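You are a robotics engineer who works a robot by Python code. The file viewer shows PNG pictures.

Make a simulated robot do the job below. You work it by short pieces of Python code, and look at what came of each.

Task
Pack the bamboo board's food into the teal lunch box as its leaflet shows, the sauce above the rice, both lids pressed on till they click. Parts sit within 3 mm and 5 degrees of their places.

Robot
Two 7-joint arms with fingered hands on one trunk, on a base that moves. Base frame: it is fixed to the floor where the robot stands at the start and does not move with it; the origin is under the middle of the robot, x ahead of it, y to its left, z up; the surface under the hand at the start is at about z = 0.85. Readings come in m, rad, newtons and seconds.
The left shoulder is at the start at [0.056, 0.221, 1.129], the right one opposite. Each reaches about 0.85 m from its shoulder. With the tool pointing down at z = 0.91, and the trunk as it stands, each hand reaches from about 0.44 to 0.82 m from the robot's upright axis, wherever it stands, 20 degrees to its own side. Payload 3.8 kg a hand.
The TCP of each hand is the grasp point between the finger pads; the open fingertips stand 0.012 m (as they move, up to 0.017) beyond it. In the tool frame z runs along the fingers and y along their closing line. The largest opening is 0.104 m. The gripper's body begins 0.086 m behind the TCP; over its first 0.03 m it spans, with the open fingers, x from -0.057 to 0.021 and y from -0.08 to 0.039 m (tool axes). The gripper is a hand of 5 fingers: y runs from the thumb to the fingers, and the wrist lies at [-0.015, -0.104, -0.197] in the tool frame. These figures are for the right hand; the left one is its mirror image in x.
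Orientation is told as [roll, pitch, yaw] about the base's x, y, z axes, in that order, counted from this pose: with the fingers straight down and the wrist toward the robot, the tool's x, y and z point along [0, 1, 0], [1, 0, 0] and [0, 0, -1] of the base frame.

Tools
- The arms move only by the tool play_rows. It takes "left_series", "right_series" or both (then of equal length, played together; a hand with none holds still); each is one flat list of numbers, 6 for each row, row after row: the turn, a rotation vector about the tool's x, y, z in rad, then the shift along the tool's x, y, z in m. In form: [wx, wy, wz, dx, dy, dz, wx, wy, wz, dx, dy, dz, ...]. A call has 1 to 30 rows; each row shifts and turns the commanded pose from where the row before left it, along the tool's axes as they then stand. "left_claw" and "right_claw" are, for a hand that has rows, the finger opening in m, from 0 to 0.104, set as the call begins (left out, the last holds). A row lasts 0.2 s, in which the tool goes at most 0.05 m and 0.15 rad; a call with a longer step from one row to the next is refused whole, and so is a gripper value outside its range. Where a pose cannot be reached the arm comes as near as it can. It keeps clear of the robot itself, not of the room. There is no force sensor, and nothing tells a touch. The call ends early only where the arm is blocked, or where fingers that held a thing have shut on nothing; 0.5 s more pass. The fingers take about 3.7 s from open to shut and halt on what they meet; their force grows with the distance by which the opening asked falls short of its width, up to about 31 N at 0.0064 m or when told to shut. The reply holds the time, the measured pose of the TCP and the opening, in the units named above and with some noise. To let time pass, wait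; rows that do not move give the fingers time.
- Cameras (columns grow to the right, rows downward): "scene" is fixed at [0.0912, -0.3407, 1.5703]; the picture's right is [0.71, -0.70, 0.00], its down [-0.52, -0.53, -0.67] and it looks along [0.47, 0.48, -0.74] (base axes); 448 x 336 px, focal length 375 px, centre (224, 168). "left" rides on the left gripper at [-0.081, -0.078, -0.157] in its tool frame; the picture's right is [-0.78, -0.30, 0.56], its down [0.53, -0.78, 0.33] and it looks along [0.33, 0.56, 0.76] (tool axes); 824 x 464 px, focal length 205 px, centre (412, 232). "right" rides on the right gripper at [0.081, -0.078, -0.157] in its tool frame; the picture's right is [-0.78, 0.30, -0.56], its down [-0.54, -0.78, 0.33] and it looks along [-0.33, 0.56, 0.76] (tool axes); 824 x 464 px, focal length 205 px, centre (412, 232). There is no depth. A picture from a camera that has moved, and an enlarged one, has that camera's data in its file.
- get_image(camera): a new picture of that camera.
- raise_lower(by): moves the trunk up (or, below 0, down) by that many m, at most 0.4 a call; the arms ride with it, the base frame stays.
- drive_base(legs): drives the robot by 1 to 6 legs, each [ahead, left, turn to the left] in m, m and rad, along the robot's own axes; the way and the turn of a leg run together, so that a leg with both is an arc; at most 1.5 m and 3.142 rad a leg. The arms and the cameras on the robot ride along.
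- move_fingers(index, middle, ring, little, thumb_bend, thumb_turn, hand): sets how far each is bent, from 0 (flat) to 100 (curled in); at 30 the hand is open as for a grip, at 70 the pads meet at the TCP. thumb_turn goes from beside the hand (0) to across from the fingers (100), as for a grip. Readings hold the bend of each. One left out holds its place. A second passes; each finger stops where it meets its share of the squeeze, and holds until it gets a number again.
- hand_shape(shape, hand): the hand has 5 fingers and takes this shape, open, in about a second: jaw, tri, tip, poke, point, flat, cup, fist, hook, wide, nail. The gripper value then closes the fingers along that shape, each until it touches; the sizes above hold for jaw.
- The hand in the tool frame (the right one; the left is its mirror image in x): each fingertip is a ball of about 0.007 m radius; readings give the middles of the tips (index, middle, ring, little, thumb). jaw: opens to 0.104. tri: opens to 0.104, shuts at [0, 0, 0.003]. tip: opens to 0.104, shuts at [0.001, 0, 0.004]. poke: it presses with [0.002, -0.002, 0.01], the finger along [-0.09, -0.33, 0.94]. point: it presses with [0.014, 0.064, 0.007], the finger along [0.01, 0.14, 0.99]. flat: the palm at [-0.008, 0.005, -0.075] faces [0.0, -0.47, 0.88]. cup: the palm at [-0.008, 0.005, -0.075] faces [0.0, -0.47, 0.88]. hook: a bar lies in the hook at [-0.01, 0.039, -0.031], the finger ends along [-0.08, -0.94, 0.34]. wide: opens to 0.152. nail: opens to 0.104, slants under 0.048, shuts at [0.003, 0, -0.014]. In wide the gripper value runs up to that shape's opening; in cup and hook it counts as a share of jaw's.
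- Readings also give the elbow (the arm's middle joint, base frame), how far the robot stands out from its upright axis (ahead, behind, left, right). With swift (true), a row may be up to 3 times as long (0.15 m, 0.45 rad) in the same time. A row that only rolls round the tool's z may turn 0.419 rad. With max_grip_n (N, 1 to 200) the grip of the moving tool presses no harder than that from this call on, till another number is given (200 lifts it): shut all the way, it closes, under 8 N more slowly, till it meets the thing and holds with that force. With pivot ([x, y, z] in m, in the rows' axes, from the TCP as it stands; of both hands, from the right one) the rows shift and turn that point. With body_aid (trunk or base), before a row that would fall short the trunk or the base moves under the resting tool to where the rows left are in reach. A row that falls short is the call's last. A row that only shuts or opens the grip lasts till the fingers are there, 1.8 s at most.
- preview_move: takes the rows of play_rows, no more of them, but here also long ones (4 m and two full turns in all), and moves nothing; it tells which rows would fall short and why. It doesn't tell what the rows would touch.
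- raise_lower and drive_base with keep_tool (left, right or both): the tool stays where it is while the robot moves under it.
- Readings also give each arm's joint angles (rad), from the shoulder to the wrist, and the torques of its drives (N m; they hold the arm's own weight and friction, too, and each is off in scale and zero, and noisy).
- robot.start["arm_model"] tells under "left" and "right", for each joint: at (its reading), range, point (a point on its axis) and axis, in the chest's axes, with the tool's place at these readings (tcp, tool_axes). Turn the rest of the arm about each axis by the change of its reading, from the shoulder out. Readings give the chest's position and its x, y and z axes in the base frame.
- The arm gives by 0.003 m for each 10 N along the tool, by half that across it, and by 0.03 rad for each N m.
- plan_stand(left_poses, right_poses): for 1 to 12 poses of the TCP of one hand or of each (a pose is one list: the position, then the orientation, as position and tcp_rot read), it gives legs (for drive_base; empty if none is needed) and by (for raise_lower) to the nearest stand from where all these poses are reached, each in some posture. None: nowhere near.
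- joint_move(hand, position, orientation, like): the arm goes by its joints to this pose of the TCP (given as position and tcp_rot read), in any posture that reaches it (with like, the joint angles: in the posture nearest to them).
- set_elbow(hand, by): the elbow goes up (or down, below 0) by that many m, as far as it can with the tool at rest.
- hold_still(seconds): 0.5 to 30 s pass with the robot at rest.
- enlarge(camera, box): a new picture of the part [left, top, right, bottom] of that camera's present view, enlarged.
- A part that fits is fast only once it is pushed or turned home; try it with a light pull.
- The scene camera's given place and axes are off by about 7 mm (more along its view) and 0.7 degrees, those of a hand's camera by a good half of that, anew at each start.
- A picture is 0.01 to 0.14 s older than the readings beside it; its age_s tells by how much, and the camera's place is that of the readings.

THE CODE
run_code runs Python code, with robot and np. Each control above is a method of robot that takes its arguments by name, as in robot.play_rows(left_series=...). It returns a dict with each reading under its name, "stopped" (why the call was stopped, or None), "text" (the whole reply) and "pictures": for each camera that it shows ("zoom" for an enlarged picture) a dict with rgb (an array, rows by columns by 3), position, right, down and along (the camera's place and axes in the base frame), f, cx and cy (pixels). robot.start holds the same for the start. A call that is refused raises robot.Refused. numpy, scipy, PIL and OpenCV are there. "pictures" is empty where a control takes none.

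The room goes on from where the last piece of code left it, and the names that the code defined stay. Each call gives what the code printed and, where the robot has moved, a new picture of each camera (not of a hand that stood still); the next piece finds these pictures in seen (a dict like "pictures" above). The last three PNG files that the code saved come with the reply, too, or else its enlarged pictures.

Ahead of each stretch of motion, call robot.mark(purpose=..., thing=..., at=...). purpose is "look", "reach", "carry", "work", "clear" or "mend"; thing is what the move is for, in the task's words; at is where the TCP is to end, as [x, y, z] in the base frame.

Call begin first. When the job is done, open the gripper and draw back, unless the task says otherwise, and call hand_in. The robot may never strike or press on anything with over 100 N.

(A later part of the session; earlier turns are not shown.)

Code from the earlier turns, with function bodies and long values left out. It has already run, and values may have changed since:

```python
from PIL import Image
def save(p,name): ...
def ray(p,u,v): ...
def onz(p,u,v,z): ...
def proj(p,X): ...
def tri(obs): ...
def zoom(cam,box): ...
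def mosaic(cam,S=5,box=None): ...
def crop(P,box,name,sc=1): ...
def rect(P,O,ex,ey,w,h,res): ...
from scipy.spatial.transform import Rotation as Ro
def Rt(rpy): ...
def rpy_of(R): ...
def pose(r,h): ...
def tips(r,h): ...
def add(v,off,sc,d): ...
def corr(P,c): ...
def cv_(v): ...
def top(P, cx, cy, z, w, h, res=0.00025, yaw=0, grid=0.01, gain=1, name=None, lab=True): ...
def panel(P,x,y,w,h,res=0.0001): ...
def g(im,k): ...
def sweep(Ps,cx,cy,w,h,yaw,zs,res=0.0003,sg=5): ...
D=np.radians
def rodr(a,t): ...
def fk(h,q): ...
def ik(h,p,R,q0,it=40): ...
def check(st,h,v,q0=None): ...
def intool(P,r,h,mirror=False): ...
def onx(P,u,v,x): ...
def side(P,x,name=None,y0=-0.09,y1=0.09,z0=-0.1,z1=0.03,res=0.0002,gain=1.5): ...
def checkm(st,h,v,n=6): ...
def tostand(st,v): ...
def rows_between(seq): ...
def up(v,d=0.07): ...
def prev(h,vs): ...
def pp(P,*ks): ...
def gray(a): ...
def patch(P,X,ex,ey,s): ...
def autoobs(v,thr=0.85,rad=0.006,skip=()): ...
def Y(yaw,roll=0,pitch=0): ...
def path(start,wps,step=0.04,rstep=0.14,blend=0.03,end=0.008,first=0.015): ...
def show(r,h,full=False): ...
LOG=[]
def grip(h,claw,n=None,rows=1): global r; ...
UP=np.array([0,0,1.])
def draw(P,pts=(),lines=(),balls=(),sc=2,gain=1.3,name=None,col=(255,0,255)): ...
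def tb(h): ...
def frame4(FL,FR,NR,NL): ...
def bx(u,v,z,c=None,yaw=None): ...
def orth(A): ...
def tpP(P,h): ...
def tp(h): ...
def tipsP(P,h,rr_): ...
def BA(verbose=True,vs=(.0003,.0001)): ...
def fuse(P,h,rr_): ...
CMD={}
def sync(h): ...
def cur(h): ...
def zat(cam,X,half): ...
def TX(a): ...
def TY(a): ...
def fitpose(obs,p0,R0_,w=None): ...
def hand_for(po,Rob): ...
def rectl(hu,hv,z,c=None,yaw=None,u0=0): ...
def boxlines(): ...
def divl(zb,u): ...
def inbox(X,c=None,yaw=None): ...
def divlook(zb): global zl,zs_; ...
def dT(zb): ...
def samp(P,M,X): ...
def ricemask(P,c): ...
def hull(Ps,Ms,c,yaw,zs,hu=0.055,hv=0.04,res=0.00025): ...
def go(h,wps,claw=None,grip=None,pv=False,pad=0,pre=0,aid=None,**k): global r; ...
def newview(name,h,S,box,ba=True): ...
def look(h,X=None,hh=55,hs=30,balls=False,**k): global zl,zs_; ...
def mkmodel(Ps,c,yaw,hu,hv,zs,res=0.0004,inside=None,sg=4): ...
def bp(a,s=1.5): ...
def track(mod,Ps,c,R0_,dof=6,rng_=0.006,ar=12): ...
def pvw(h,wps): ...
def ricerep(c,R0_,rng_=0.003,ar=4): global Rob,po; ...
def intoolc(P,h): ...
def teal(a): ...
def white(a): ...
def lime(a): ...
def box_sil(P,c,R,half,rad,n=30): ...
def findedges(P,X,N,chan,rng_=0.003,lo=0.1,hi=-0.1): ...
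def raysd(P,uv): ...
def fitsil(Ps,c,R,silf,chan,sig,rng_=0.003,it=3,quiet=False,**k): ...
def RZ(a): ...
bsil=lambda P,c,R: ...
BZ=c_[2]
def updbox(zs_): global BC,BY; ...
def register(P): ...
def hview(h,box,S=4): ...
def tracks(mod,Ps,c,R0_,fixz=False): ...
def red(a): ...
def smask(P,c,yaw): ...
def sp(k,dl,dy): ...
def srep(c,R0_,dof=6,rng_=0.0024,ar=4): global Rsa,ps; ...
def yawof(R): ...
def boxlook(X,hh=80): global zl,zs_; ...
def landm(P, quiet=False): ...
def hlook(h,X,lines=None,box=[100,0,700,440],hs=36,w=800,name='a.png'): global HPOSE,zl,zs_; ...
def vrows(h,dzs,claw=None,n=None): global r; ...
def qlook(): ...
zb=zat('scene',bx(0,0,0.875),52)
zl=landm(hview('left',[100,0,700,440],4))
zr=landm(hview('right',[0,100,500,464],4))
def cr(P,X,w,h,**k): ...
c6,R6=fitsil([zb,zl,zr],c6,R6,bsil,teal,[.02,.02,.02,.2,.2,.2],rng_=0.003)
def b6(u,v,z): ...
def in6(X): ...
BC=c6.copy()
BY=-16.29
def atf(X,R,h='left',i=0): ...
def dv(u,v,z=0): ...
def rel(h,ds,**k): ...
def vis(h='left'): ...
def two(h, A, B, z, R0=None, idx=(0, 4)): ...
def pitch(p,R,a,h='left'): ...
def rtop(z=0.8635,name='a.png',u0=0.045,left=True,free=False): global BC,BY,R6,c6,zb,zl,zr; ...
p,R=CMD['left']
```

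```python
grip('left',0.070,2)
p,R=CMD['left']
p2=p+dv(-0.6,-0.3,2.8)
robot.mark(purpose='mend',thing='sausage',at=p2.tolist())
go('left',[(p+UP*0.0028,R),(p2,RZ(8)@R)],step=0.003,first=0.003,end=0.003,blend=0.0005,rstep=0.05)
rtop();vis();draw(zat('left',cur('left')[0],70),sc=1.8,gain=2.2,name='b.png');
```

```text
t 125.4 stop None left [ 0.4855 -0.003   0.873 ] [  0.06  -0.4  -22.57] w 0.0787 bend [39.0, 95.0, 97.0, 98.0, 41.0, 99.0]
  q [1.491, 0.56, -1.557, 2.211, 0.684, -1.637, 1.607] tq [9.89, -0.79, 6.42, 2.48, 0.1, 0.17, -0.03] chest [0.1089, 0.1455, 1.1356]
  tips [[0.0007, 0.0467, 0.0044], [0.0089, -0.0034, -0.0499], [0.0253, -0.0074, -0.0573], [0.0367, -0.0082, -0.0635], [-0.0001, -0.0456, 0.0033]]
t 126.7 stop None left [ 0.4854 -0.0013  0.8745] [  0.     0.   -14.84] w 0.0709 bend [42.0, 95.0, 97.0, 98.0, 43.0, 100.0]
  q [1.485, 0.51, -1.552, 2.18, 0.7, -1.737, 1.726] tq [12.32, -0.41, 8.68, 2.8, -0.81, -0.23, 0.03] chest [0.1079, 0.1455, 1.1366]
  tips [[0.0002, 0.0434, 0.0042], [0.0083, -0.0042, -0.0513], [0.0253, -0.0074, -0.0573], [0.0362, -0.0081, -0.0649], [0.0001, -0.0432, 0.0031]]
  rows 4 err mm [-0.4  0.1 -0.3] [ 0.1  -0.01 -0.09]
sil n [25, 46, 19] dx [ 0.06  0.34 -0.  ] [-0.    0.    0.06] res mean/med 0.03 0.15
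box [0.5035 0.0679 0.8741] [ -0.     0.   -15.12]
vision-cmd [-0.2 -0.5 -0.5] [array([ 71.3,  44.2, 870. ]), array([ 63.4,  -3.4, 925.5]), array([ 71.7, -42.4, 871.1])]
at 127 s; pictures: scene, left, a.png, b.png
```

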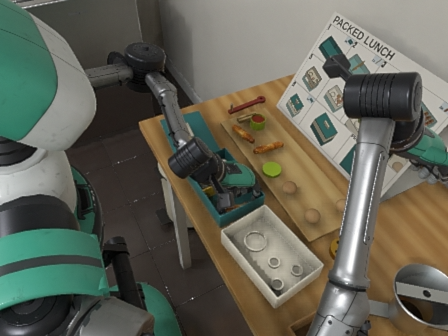

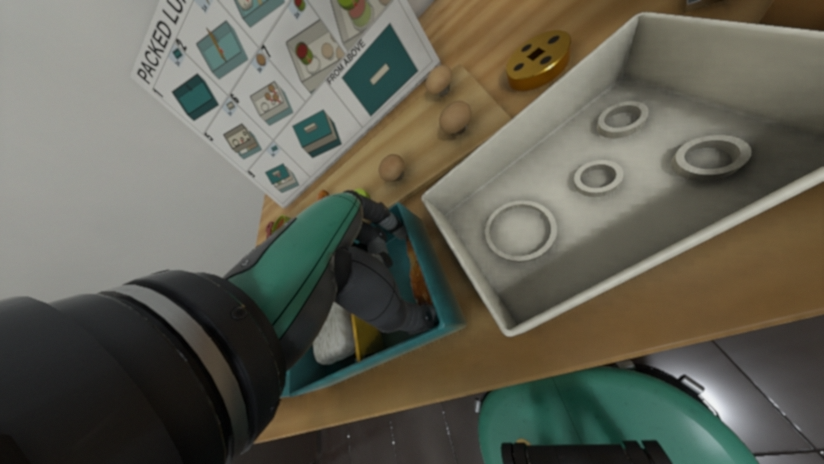

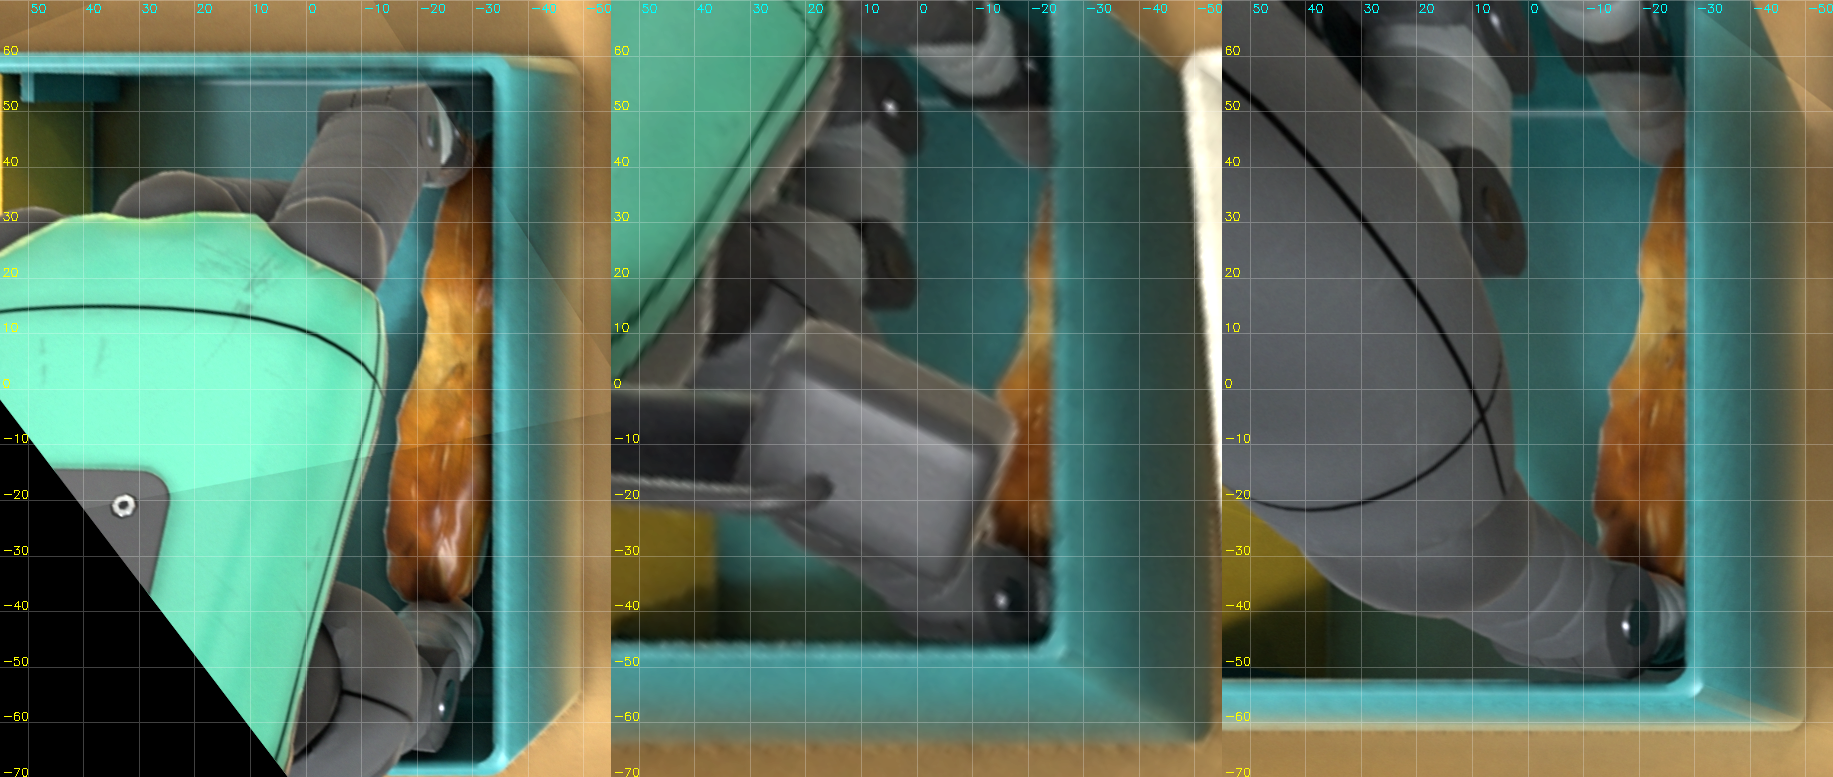

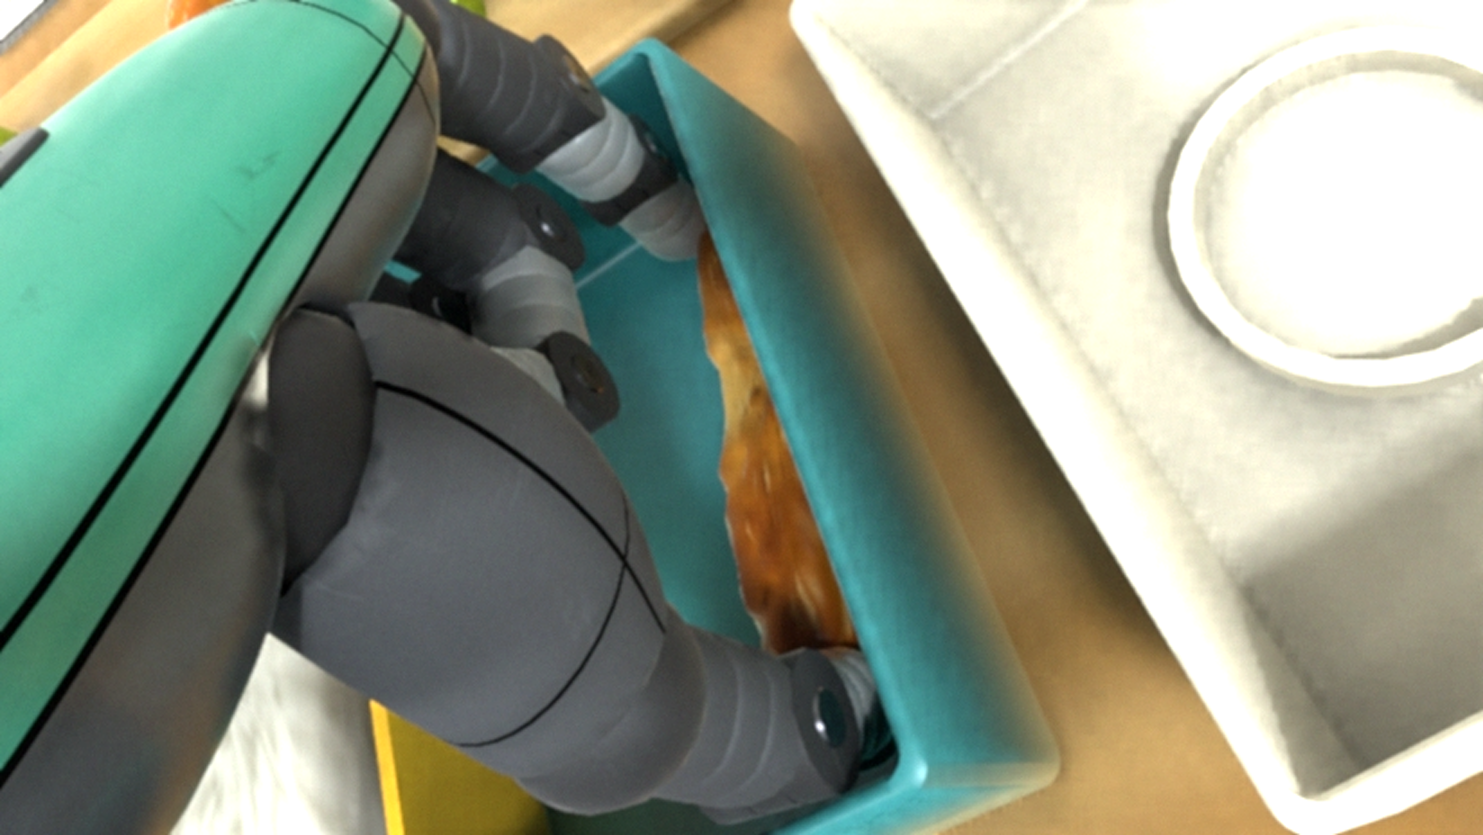

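```python
for L in LOG:
    if L['clock']>60 and L['clock']<101:
        T=np.array(L['left_fingertips']);print(round(L['clock'],1),np.round(L['left_position'],4),np.degrees(L['left_tcp_rot']).round(1),'w',L['left_gripper_width'],'d',(np.linalg.norm(T[0]-T[4])*1000).round(1),(T[0]*1000).round(1),(T[4]*1000).round(1),L['left_joint torques'][0] if 'left_joint torques' in L else '')
```

```text
60.6 [0.7501 0.0468 0.8797] [   0.1    0.1 -109. ] w 0.0897 d 104.2 [ 0.5 52.1  4.7] [  0.  -52.1   2.9] 17.92
62.2 [0.7481 0.046  0.881 ] [   0.1    0.1 -109. ] w 0.0768 d 88.4 [-0.1 42.6  4.2] [  0.4 -45.8   3. ] 17.37
63.6 [0.7485 0.0463 0.8993] [   0.1    0.1 -109. ] w 0.0551 d 67.1 [ 0.2 31.6  3.5] [  0.4 -35.5   3. ] 18.02
68.0 [0.7449 0.05   0.8961] [   0.2    0.1 -106. ] w 0.094 d 107.4 [ 0.6 52.9  4.5] [  0.2 -54.5   2.9] 17.87
69.0 [0.7455 0.0503 0.8762] [   0.1    0.1 -105.5] w 0.094 d 107.4 [ 0.6 52.9  4.5] [  0.2 -54.5   2.9] 17.41
69.6 [0.7442 0.0517 0.8758] [  -0.1    0.1 -106.2] w 0.094 d 107.4 [ 0.6 52.9  4.5] [  0.2 -54.5   2.9] 17.73
71.2 [0.7444 0.0519 0.8757] [  -0.1    0.1 -106.1] w 0.0784 d 96.1 [-0.5 48.4  4.2] [  0.4 -47.7   3. ] 18.11
72.3 [0.7438 0.0519 0.9031] [  -0.1    0.1 -106.1] w 0.0783 d 96.1 [-0.5 48.4  4.2] [  0.4 -47.7   3. ] 18.2
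76.2 [0.4879 0.0015 0.9096] [-0.1 -0.1 -9.8] w 0.0784 d 96.1 [-0.5 48.4  4.2] [  0.4 -47.7   3. ] 12.17
78.1 [0.486  0.002  0.8706] [-0.1  0.  -9.8] w 0.0783 d 92.2 [ 0.7 46.2  4.4] [  0.2 -46.    2.2] 10.68
79.3 [0.4848 0.0032 0.8843] [-0.1  0.  -9.8] w 0.0824 d 95.7 [-0.2 48.7  3.8] [  1.3 -47.    2.8] 13.22
80.6 [0.485  0.0014 0.8709] [-0.1  0.  -9.8] w 0.0836 d 96.4 [ 0.8 48.2  4. ] [  1.5 -48.2   3.7] 11.05
96.2 [0.4852 0.0035 0.8726] [ 0.   0.1 -9.7] w 0.0808 d 97.2 [ 0.  48.4  4.3] [  0.4 -48.8   5.2] 12.38
98.4 [0.4865 0.0042 0.8709] [-0.1 -0.2 -9.7] w 0.0812 d 96.1 [ 0.  48.4  4.3] [ -0.5 -47.7   4.2] 10.7
at 127 s; pictures: none, as the robot has not moved
```

```python
OFF=np.array([0.0,-0.0010,-0.0004])
def lean(R,a): return Ro.from_rotvec(R[:,1]*D(a)).as_matrix()@R
Rn=lean(Y(BY-8.4),-10);print('up dir in box',inbox(bx(0,0,0)-Rn[:,2]*0.1))
pn=bx(0.0722,0.0015,0.876)-Rn@np.array([0,0,0.0036])
p,R=CMD['left']
robot.mark(purpose='mend',thing='sausage',at=pn.tolist())
go('left',[(p+UP*0.005,R),(pn-OFF,Rn)],claw=0.080,pre=1,step=0.005,first=0.005,end=0.004,blend=0.002,rstep=0.09)
rtop();vis();draw(zat('left',cur('left')[0],70),sc=1.8,gain=2.2,name='b.png');
```

```text
up dir in box [-17.1785   2.5367  98.4808]
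t 128.9 stop None left [ 0.4865 -0.0019  0.8793] [ -9.91   0.   -23.78] w 0.0804 bend [38.0, 93.0, 95.0, 96.0, 40.0, 99.0]
  q [1.438, 0.698, -1.504, 2.279, 0.674, -1.456, 1.621] tq [11.38, 0.72, 8.35, 3.41, -0.79, -0.03, 0.08] chest [0.1082, 0.1455, 1.1365]
  tips [[-0.0013, 0.0471, 0.0042], [0.0086, -0.0037, -0.0462], [0.0257, -0.0066, -0.0568], [0.0371, -0.0079, -0.0622], [0.0004, -0.0487, 0.003]]
  rows 5 err mm [-0.1 -1.  -1.1] [ 0.05 -0.01 -0.25]
sil n [20, 50, 33] dx [ 0.27 -0.15  0.  ] [-0.    0.   -0.18] res mean/med 0.11 0.26
box [0.5038 0.0677 0.8741] [ -0.    0.  -15.3]
vision-cmd [ 0.1 -1.8 -0.5] [array([ 81.2,  48.1, 875.6]), array([ 55.4,   0.6, 923.5]), array([ 65.2, -46.4, 876.5])]
at 129 s; pictures: scene, left, a.png, b.png
```

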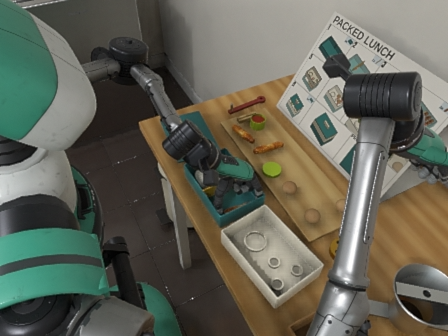

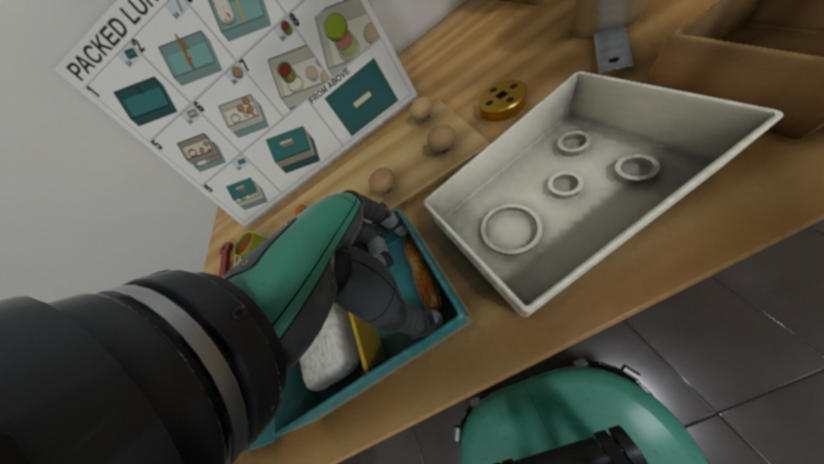

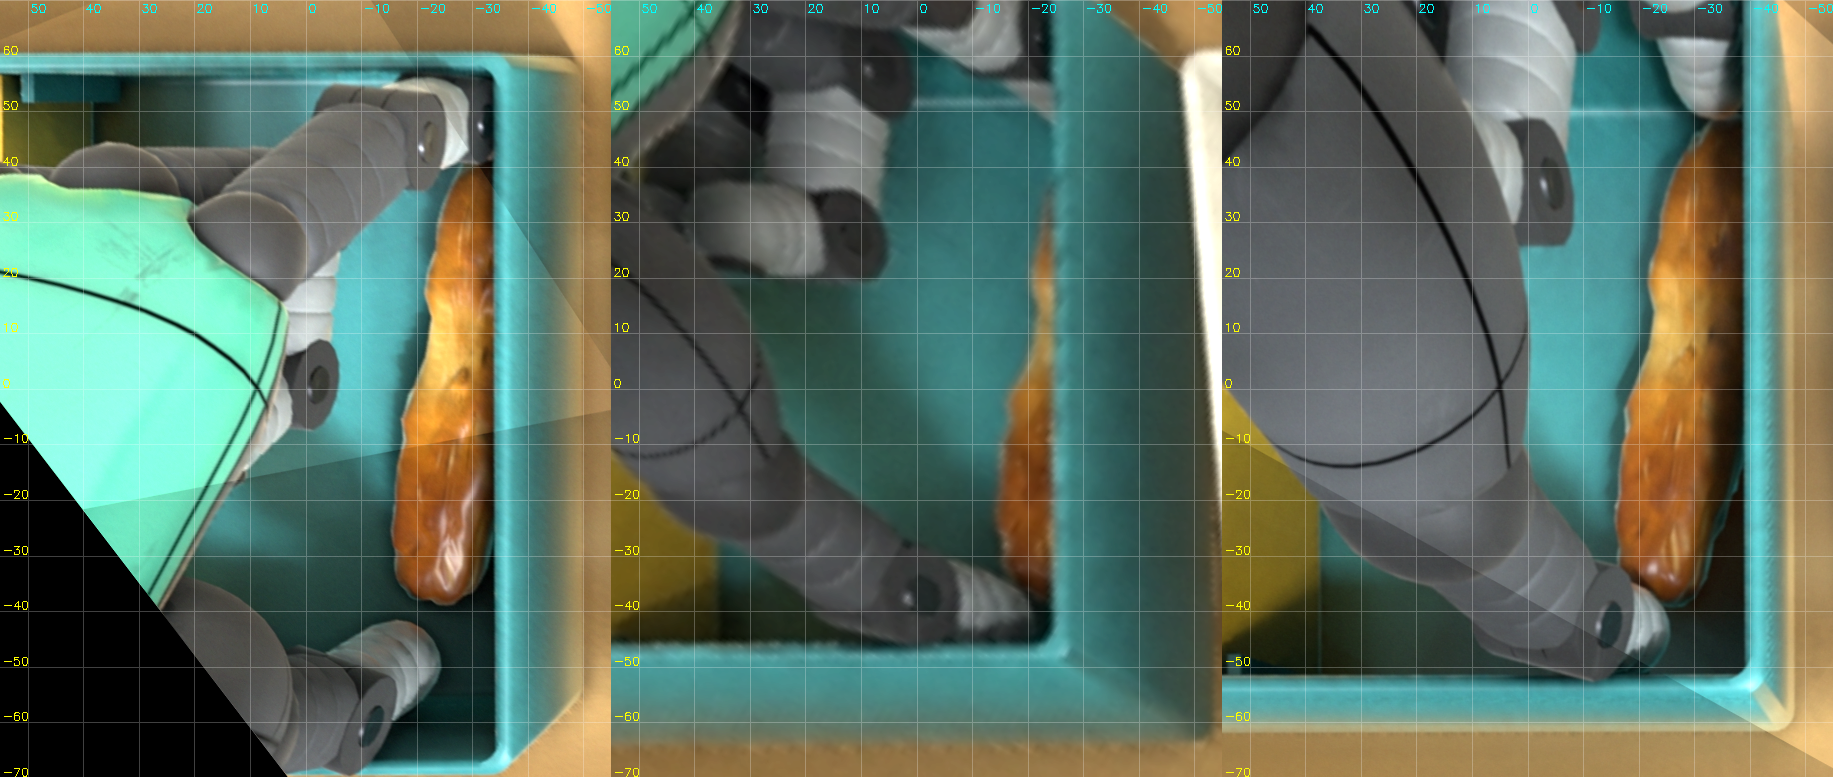

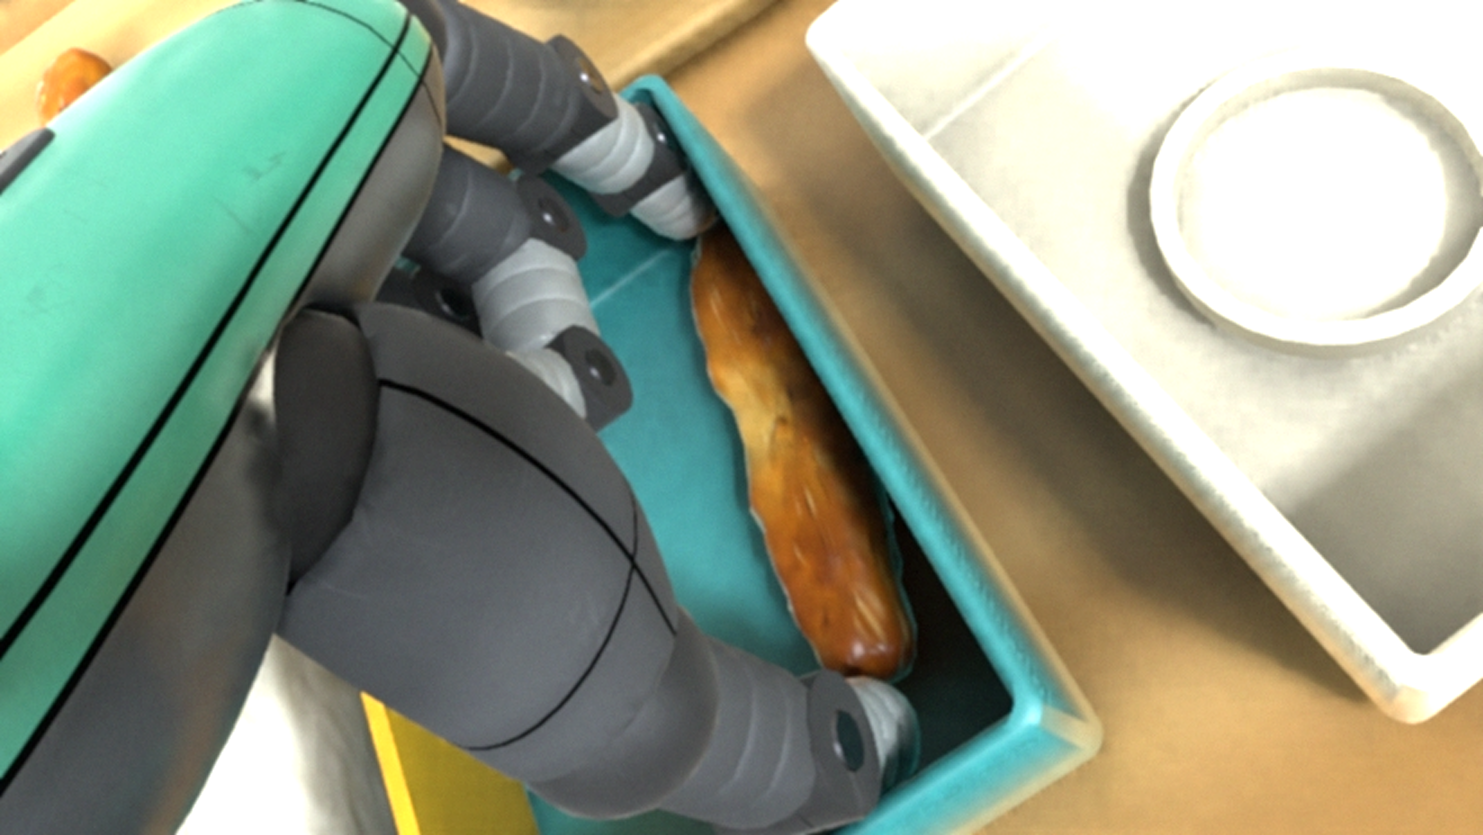

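```python
p,R=CMD['left'];m=p+R@np.array([0,0.0477,0.004])
R2=RZ(1.6)@R;p2=m+RZ(1.6)@(p-m)+dv(-0.3,0,-3)
robot.mark(purpose='mend',thing='sausage',at=(p2-UP*0.008).tolist())
go('left',[(p2,R2)],step=0.004,first=0.004,end=0.004)
go('left',[(p2+dv(-0.2,-1.5,0),R2)],claw=0.073,grip=1,pad=1)
rtop();vis();
```

```text
t 129.8 stop None left [ 0.4854 -0.003   0.8766] [-10.08  -0.11 -21.94] w 0.084 bend [39.0, 93.0, 95.0, 96.0, 37.0, 99.0]
  q [1.429, 0.684, -1.51, 2.276, 0.656, -1.48, 1.655] tq [11.6, 0.4, 7.95, 2.94, -0.56, -0.06, 0.01] chest [0.1082, 0.1454, 1.1365]
  tips [[-0.0003, 0.0467, 0.0036], [0.0094, -0.0038, -0.0478], [0.0257, -0.0066, -0.0568], [0.0371, -0.0079, -0.0622], [0.0003, -0.0489, 0.0034]]
  rows 2 err mm [-0.5 -1.4 -0.9] [-0.07 -0.03 -0.07]
t 130.7 stop None left [ 0.4853 -0.0027  0.8775] [-10.03  -0.06 -22.06] w 0.0844 bend [40.0, 95.0, 97.0, 98.0, 37.0, 99.0]
  q [1.429, 0.686, -1.508, 2.279, 0.658, -1.482, 1.655] tq [12.13, 0.29, 8.51, 3.04, -0.73, -0.01, 0.04] chest [0.1083, 0.1454, 1.1365]
  tips [[-0.0006, 0.0452, 0.0058], [0.0088, -0.0039, -0.0498], [0.0249, -0.0068, -0.058], [0.037, -0.0081, -0.0631], [0.0003, -0.0484, 0.0045]]
  rows 2 err mm [ 1.  -1.   0.2] [ 0.02 -0.01 -0.14]
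sil n [22, 52, 21] dx [ 0.15 -0.13  0.  ] [-0.    0.    0.21] res mean/med 0.04 0.19
box [0.504  0.0676 0.8741] [ -0.     0.   -15.09]
vision-cmd [ 0.6 -1.3 -0.1] [array([ 79.5,  44.7, 871.2]), array([ 54.8,  -1.7, 924.4]), array([ 67. , -48.1, 872.4])]
at 144 s; pictures: scene, left, a.png
```

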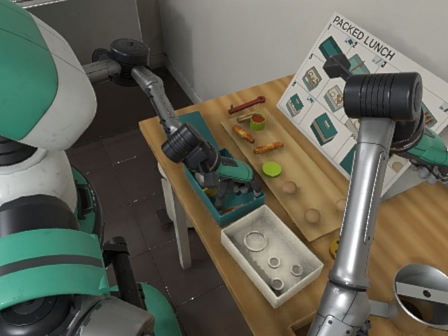

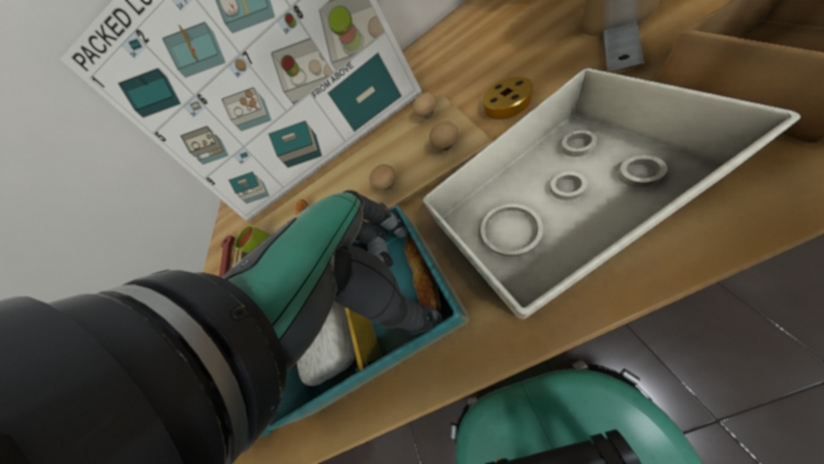

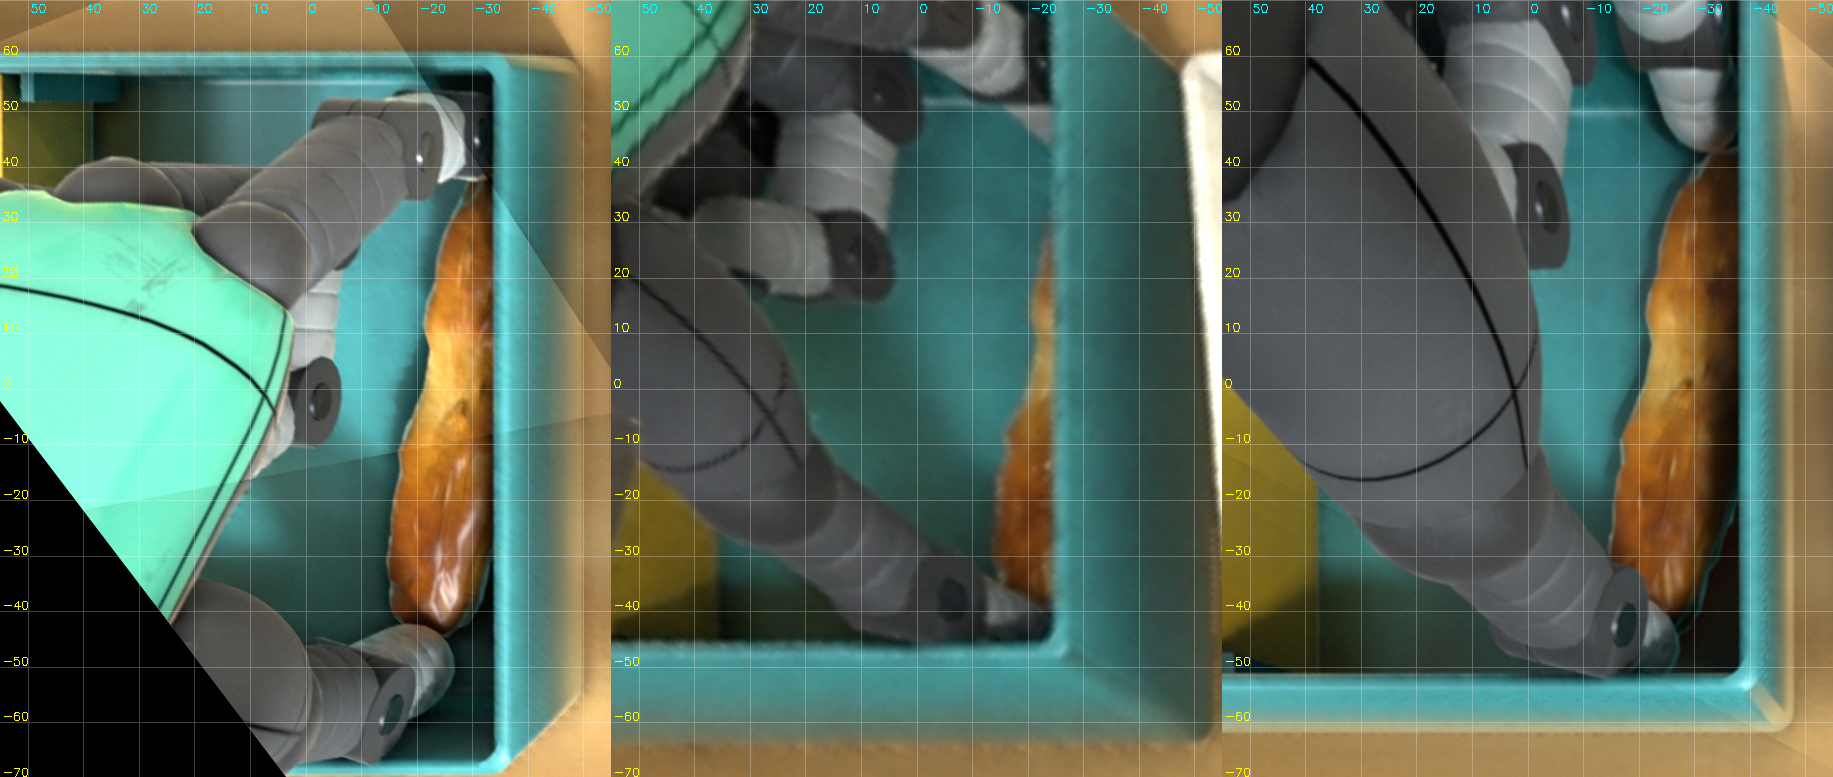

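```python
rel('left',[(0.4,2.8,-0.8)],pad=1)
rtop();vis();
```

```text
t 146.3 stop None left [ 0.4885 -0.0036  0.8756] [-10.03  -0.06 -22.06] w 0.085 bend [40.0, 94.0, 97.0, 98.0, 37.0, 99.0]
  q [1.428, 0.684, -1.508, 2.271, 0.656, -1.475, 1.651] tq [11.22, 0.78, 8.43, 3.1, -0.72, -0.08, 0.0] chest [0.1081, 0.1453, 1.1365]
  tips [[-0.0006, 0.0452, 0.0058], [0.0086, -0.0034, -0.0488], [0.0249, -0.0068, -0.058], [0.0366, -0.008, -0.0634], [-0.0001, -0.0496, 0.004]]
  rows 2 err mm [ 0.3 -0.7 -0.5] [ 0.02 -0.04 -0.13]
sil n [24, 52, 23] dx [-0.05  0.11 -0.  ] [-0.    0.    0.02] res mean/med 0.05 0.21
box [0.5039 0.0677 0.8741] [ -0.     0.   -15.07]
vision-cmd [ 0.2 -1.1 -0.8] [array([ 79.9,  47.2, 869.8]), array([ 55.6,   1.2, 922. ]), array([ 67.5, -46.8, 871.5])]
at 147 s; pictures: scene, a.png
```

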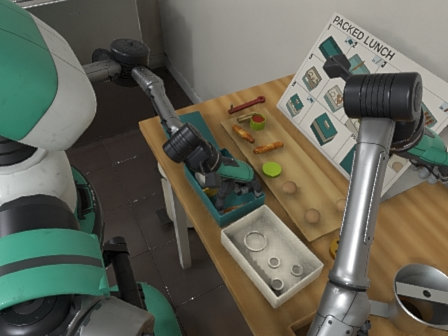

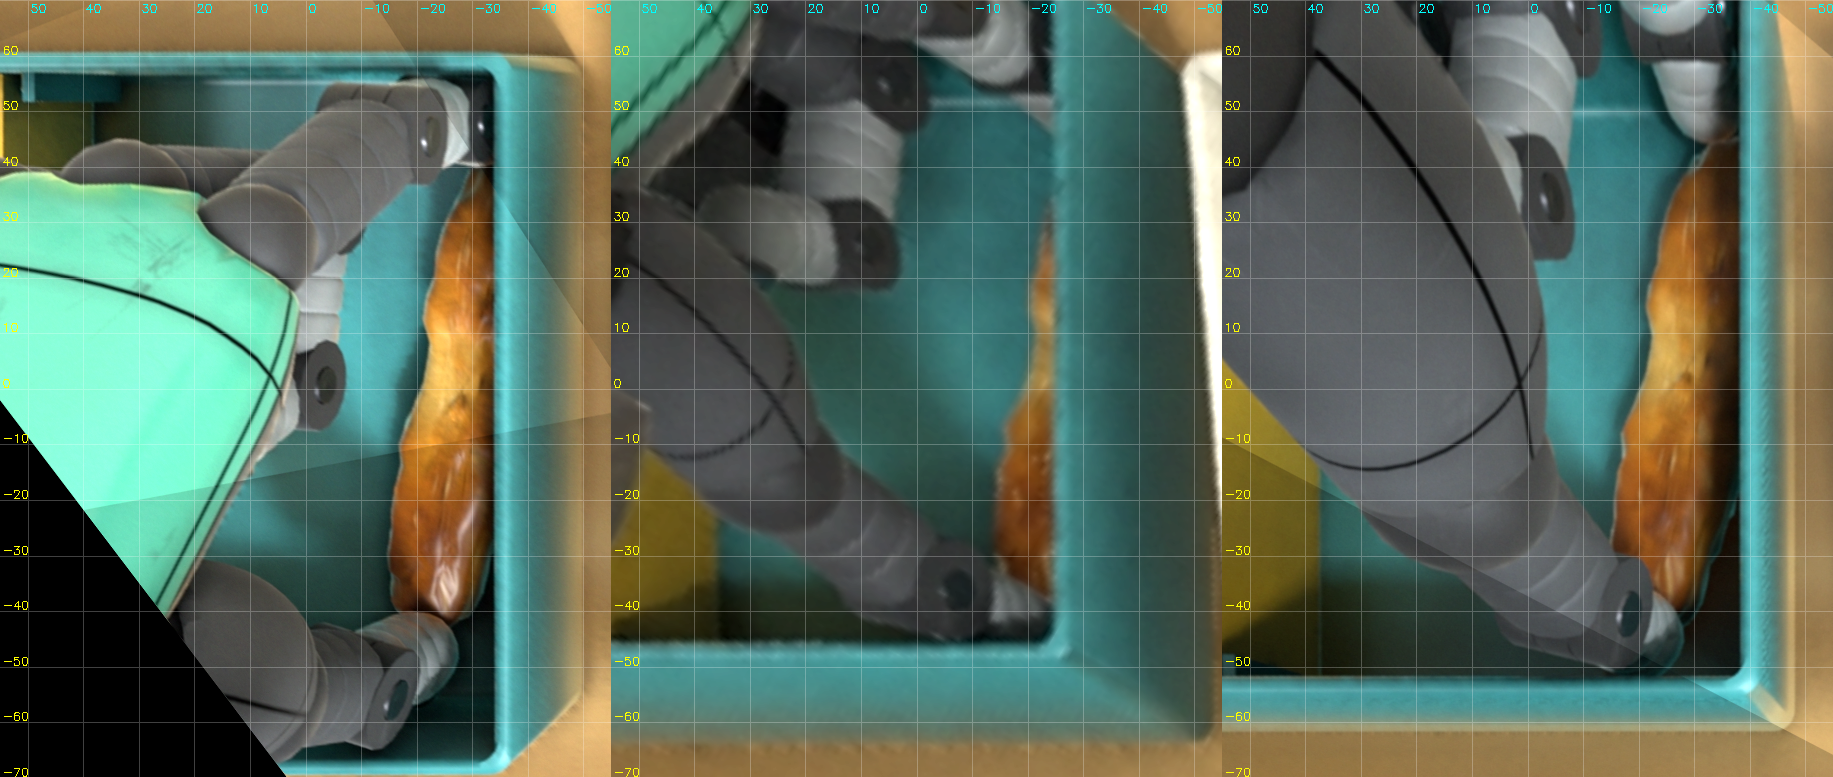

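```python
rel('left',[(0,-0.3,-5.8)],claw=0.0815,grip=3,pre=1,step=0.003,first=0.003,end=0.003)
rtop();vis();draw(zat('left',cur('left')[0],70),sc=1.8,gain=2.2,name='b.png');
```

```text
t 148.1 stop None left [ 0.4865 -0.0039  0.8708] [ -9.97  -0.11 -22.06] w 0.0809 bend [39.0, 95.0, 97.0, 98.0, 38.0, 99.0]
  q [1.419, 0.684, -1.515, 2.272, 0.642, -1.473, 1.656] tq [10.45, 0.09, 7.33, 3.01, -0.18, -0.08, -0.04] chest [0.1082, 0.1453, 1.1365]
  tips [[0.0014, 0.0466, 0.0037], [0.0088, -0.0041, -0.0497], [0.0252, -0.0061, -0.0581], [0.0371, -0.008, -0.0642], [0.0009, -0.0499, 0.0028]]
  rows 4 err mm [-0.6 -1.2  0.8] [ 0.03 -0.11 -0.09]
sil n [22, 50, 24] dx [-0.05 -0.05 -0.  ] [-0.    0.   -0.03] res mean/med 0.05 0.18
box [0.5039 0.0677 0.8741] [ -0.    0.  -15.1]
vision-cmd [-0.8 -1.2  1.3] [array([ 78. ,  47.6, 867.8]), array([ 55.4,  -0.8, 919. ]), array([ 66.7, -48.2, 868.6])]
at 148 s; pictures: scene, left, a.png, b.png
```

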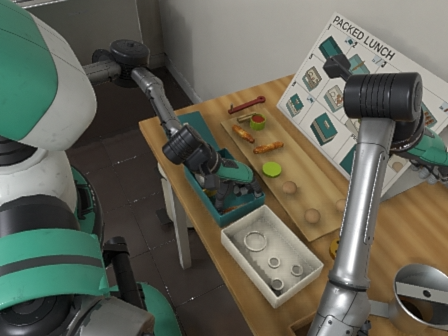

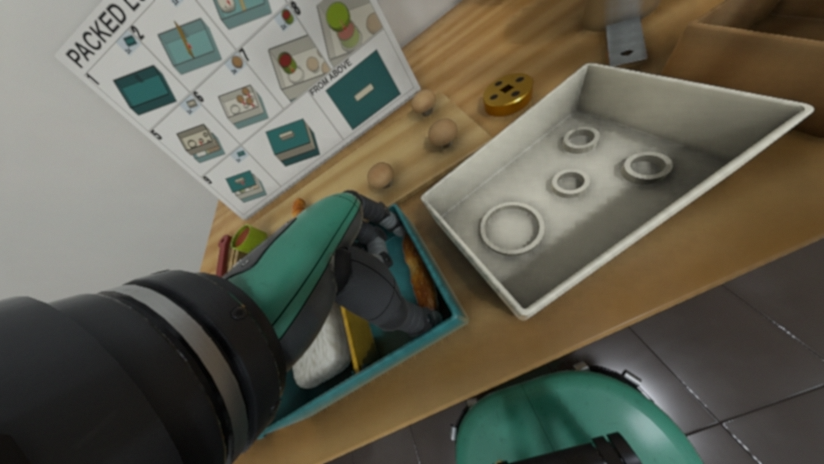

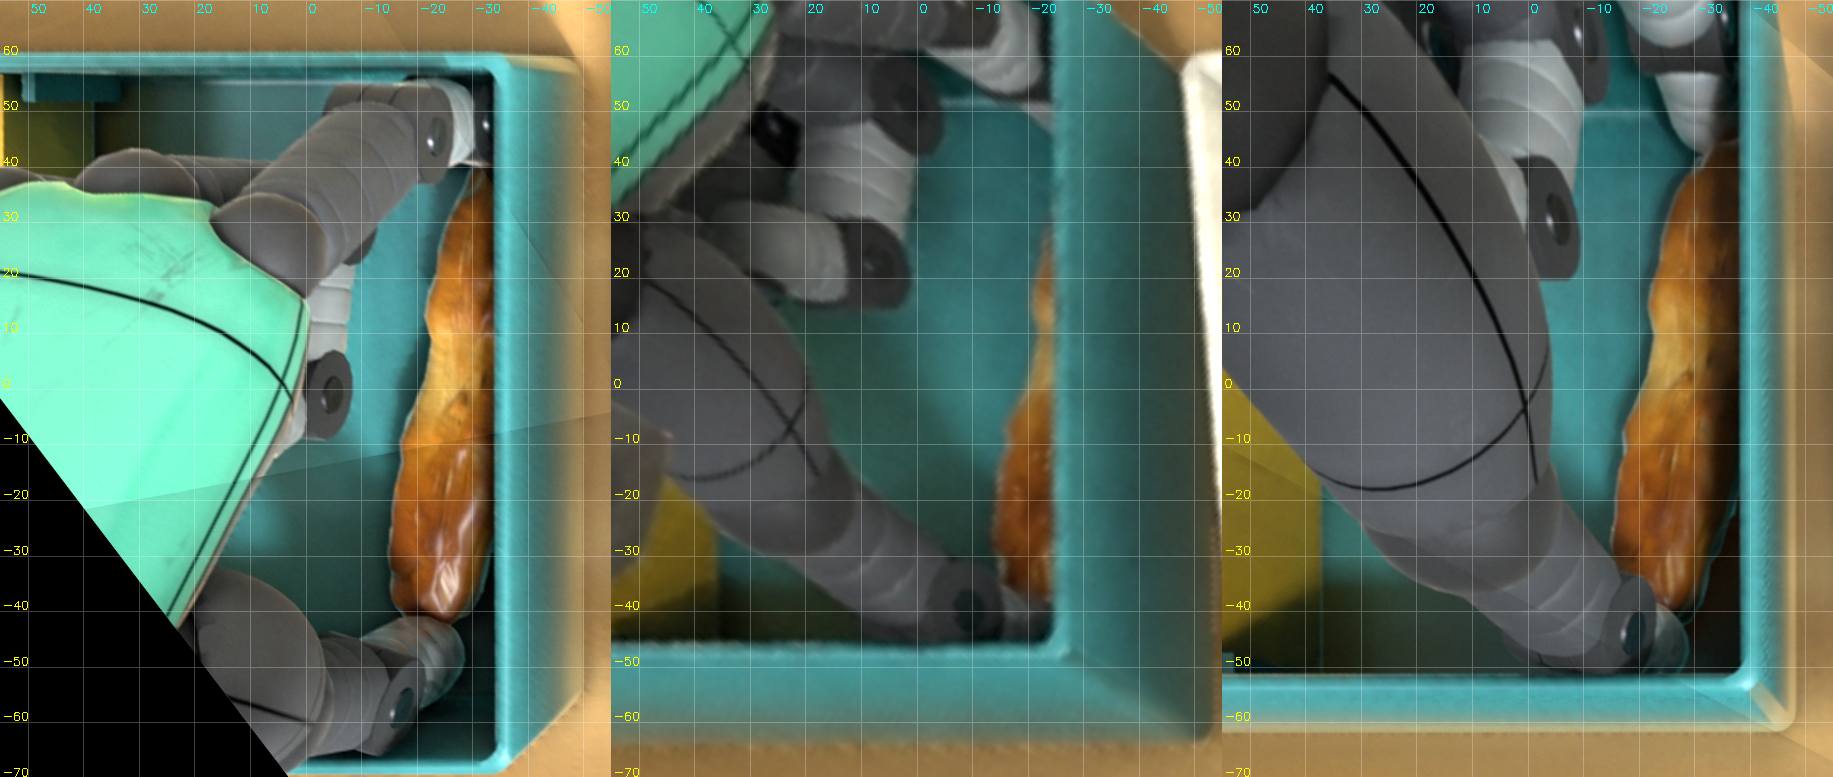

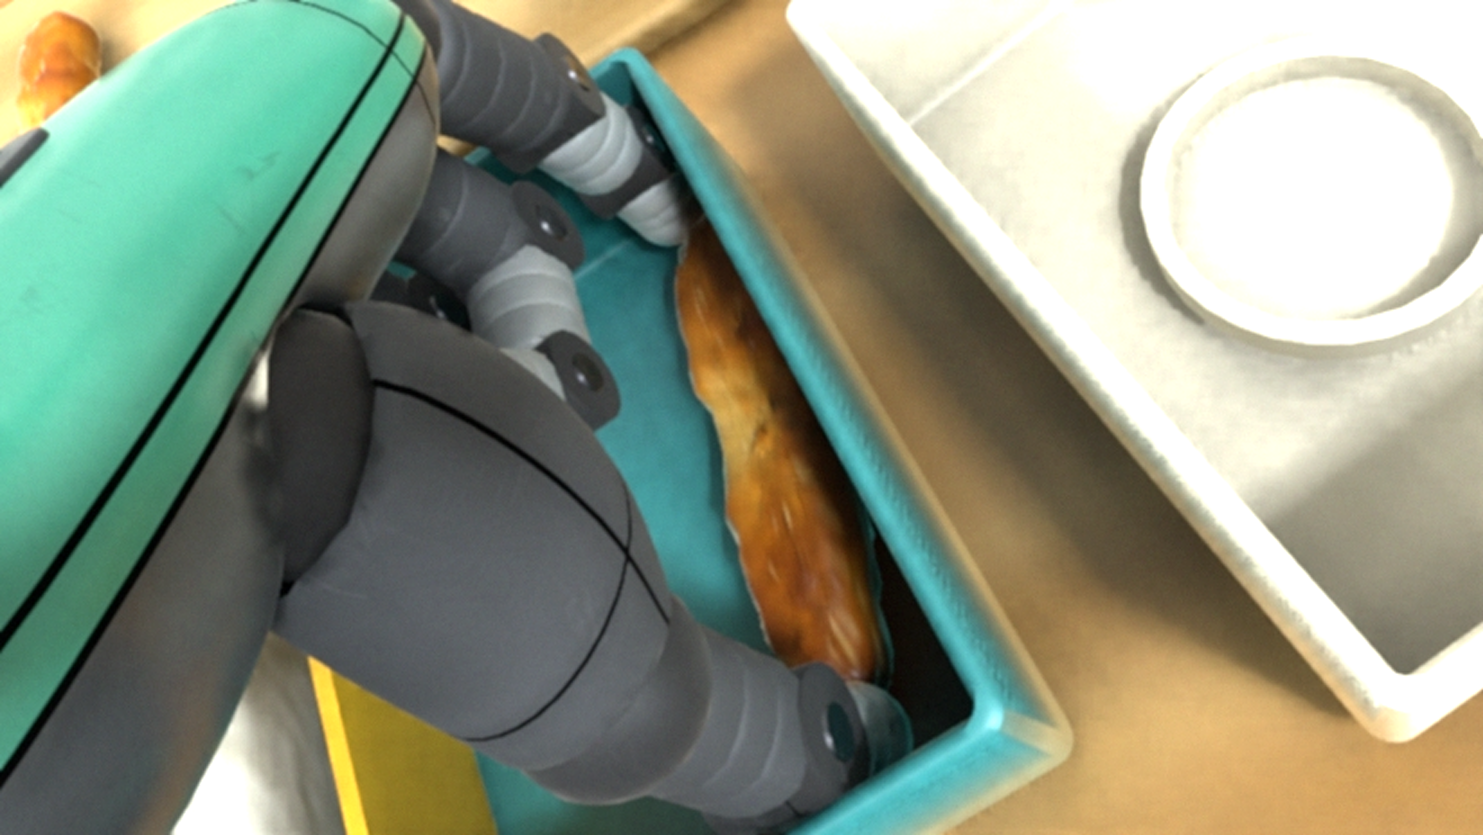

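```python
rel('left',[(0.3,0.8,-2.8)],claw=0.085,pre=1,step=0.003,first=0.003,end=0.003)
rtop();vis();draw(zat('left',cur('left')[0],70),sc=1.8,gain=2.2,name='b.png');
```

```text
t 149.6 stop None left [ 0.4869 -0.0027  0.8665] [-10.03  -0.11 -22.  ] w 0.0849 bend [38.0, 95.0, 96.0, 98.0, 38.0, 99.0]
  q [1.412, 0.682, -1.522, 2.265, 0.63, -1.464, 1.656] tq [11.2, 0.06, 8.01, 2.96, -0.57, -0.16, 0.0] chest [0.1081, 0.1454, 1.1365]
  tips [[-0.0001, 0.0478, 0.004], [0.0088, -0.0041, -0.0497], [0.0252, -0.0061, -0.0581], [0.0371, -0.008, -0.0642], [0.0, -0.0495, 0.0028]]
  rows 3 err mm [-0.9 -1.1 -1.2] [-0.04 -0.12 -0.15]
sil n [18, 52, 17] dx [-0.01 -0.18 -0.  ] [-0.    0.    0.08] res mean/med 0.0 0.18
box [0.5038 0.0675 0.8741] [ -0.     0.   -15.03]
vision-cmd [-1.  -1.2 -0.8] [array([ 79.9,  49.1, 862.9]), array([ 55.5,  -0.3, 914.1]), array([ 67.6, -47.5, 863.9])]
at 150 s; pictures: scene, left, a.png, b.png
```

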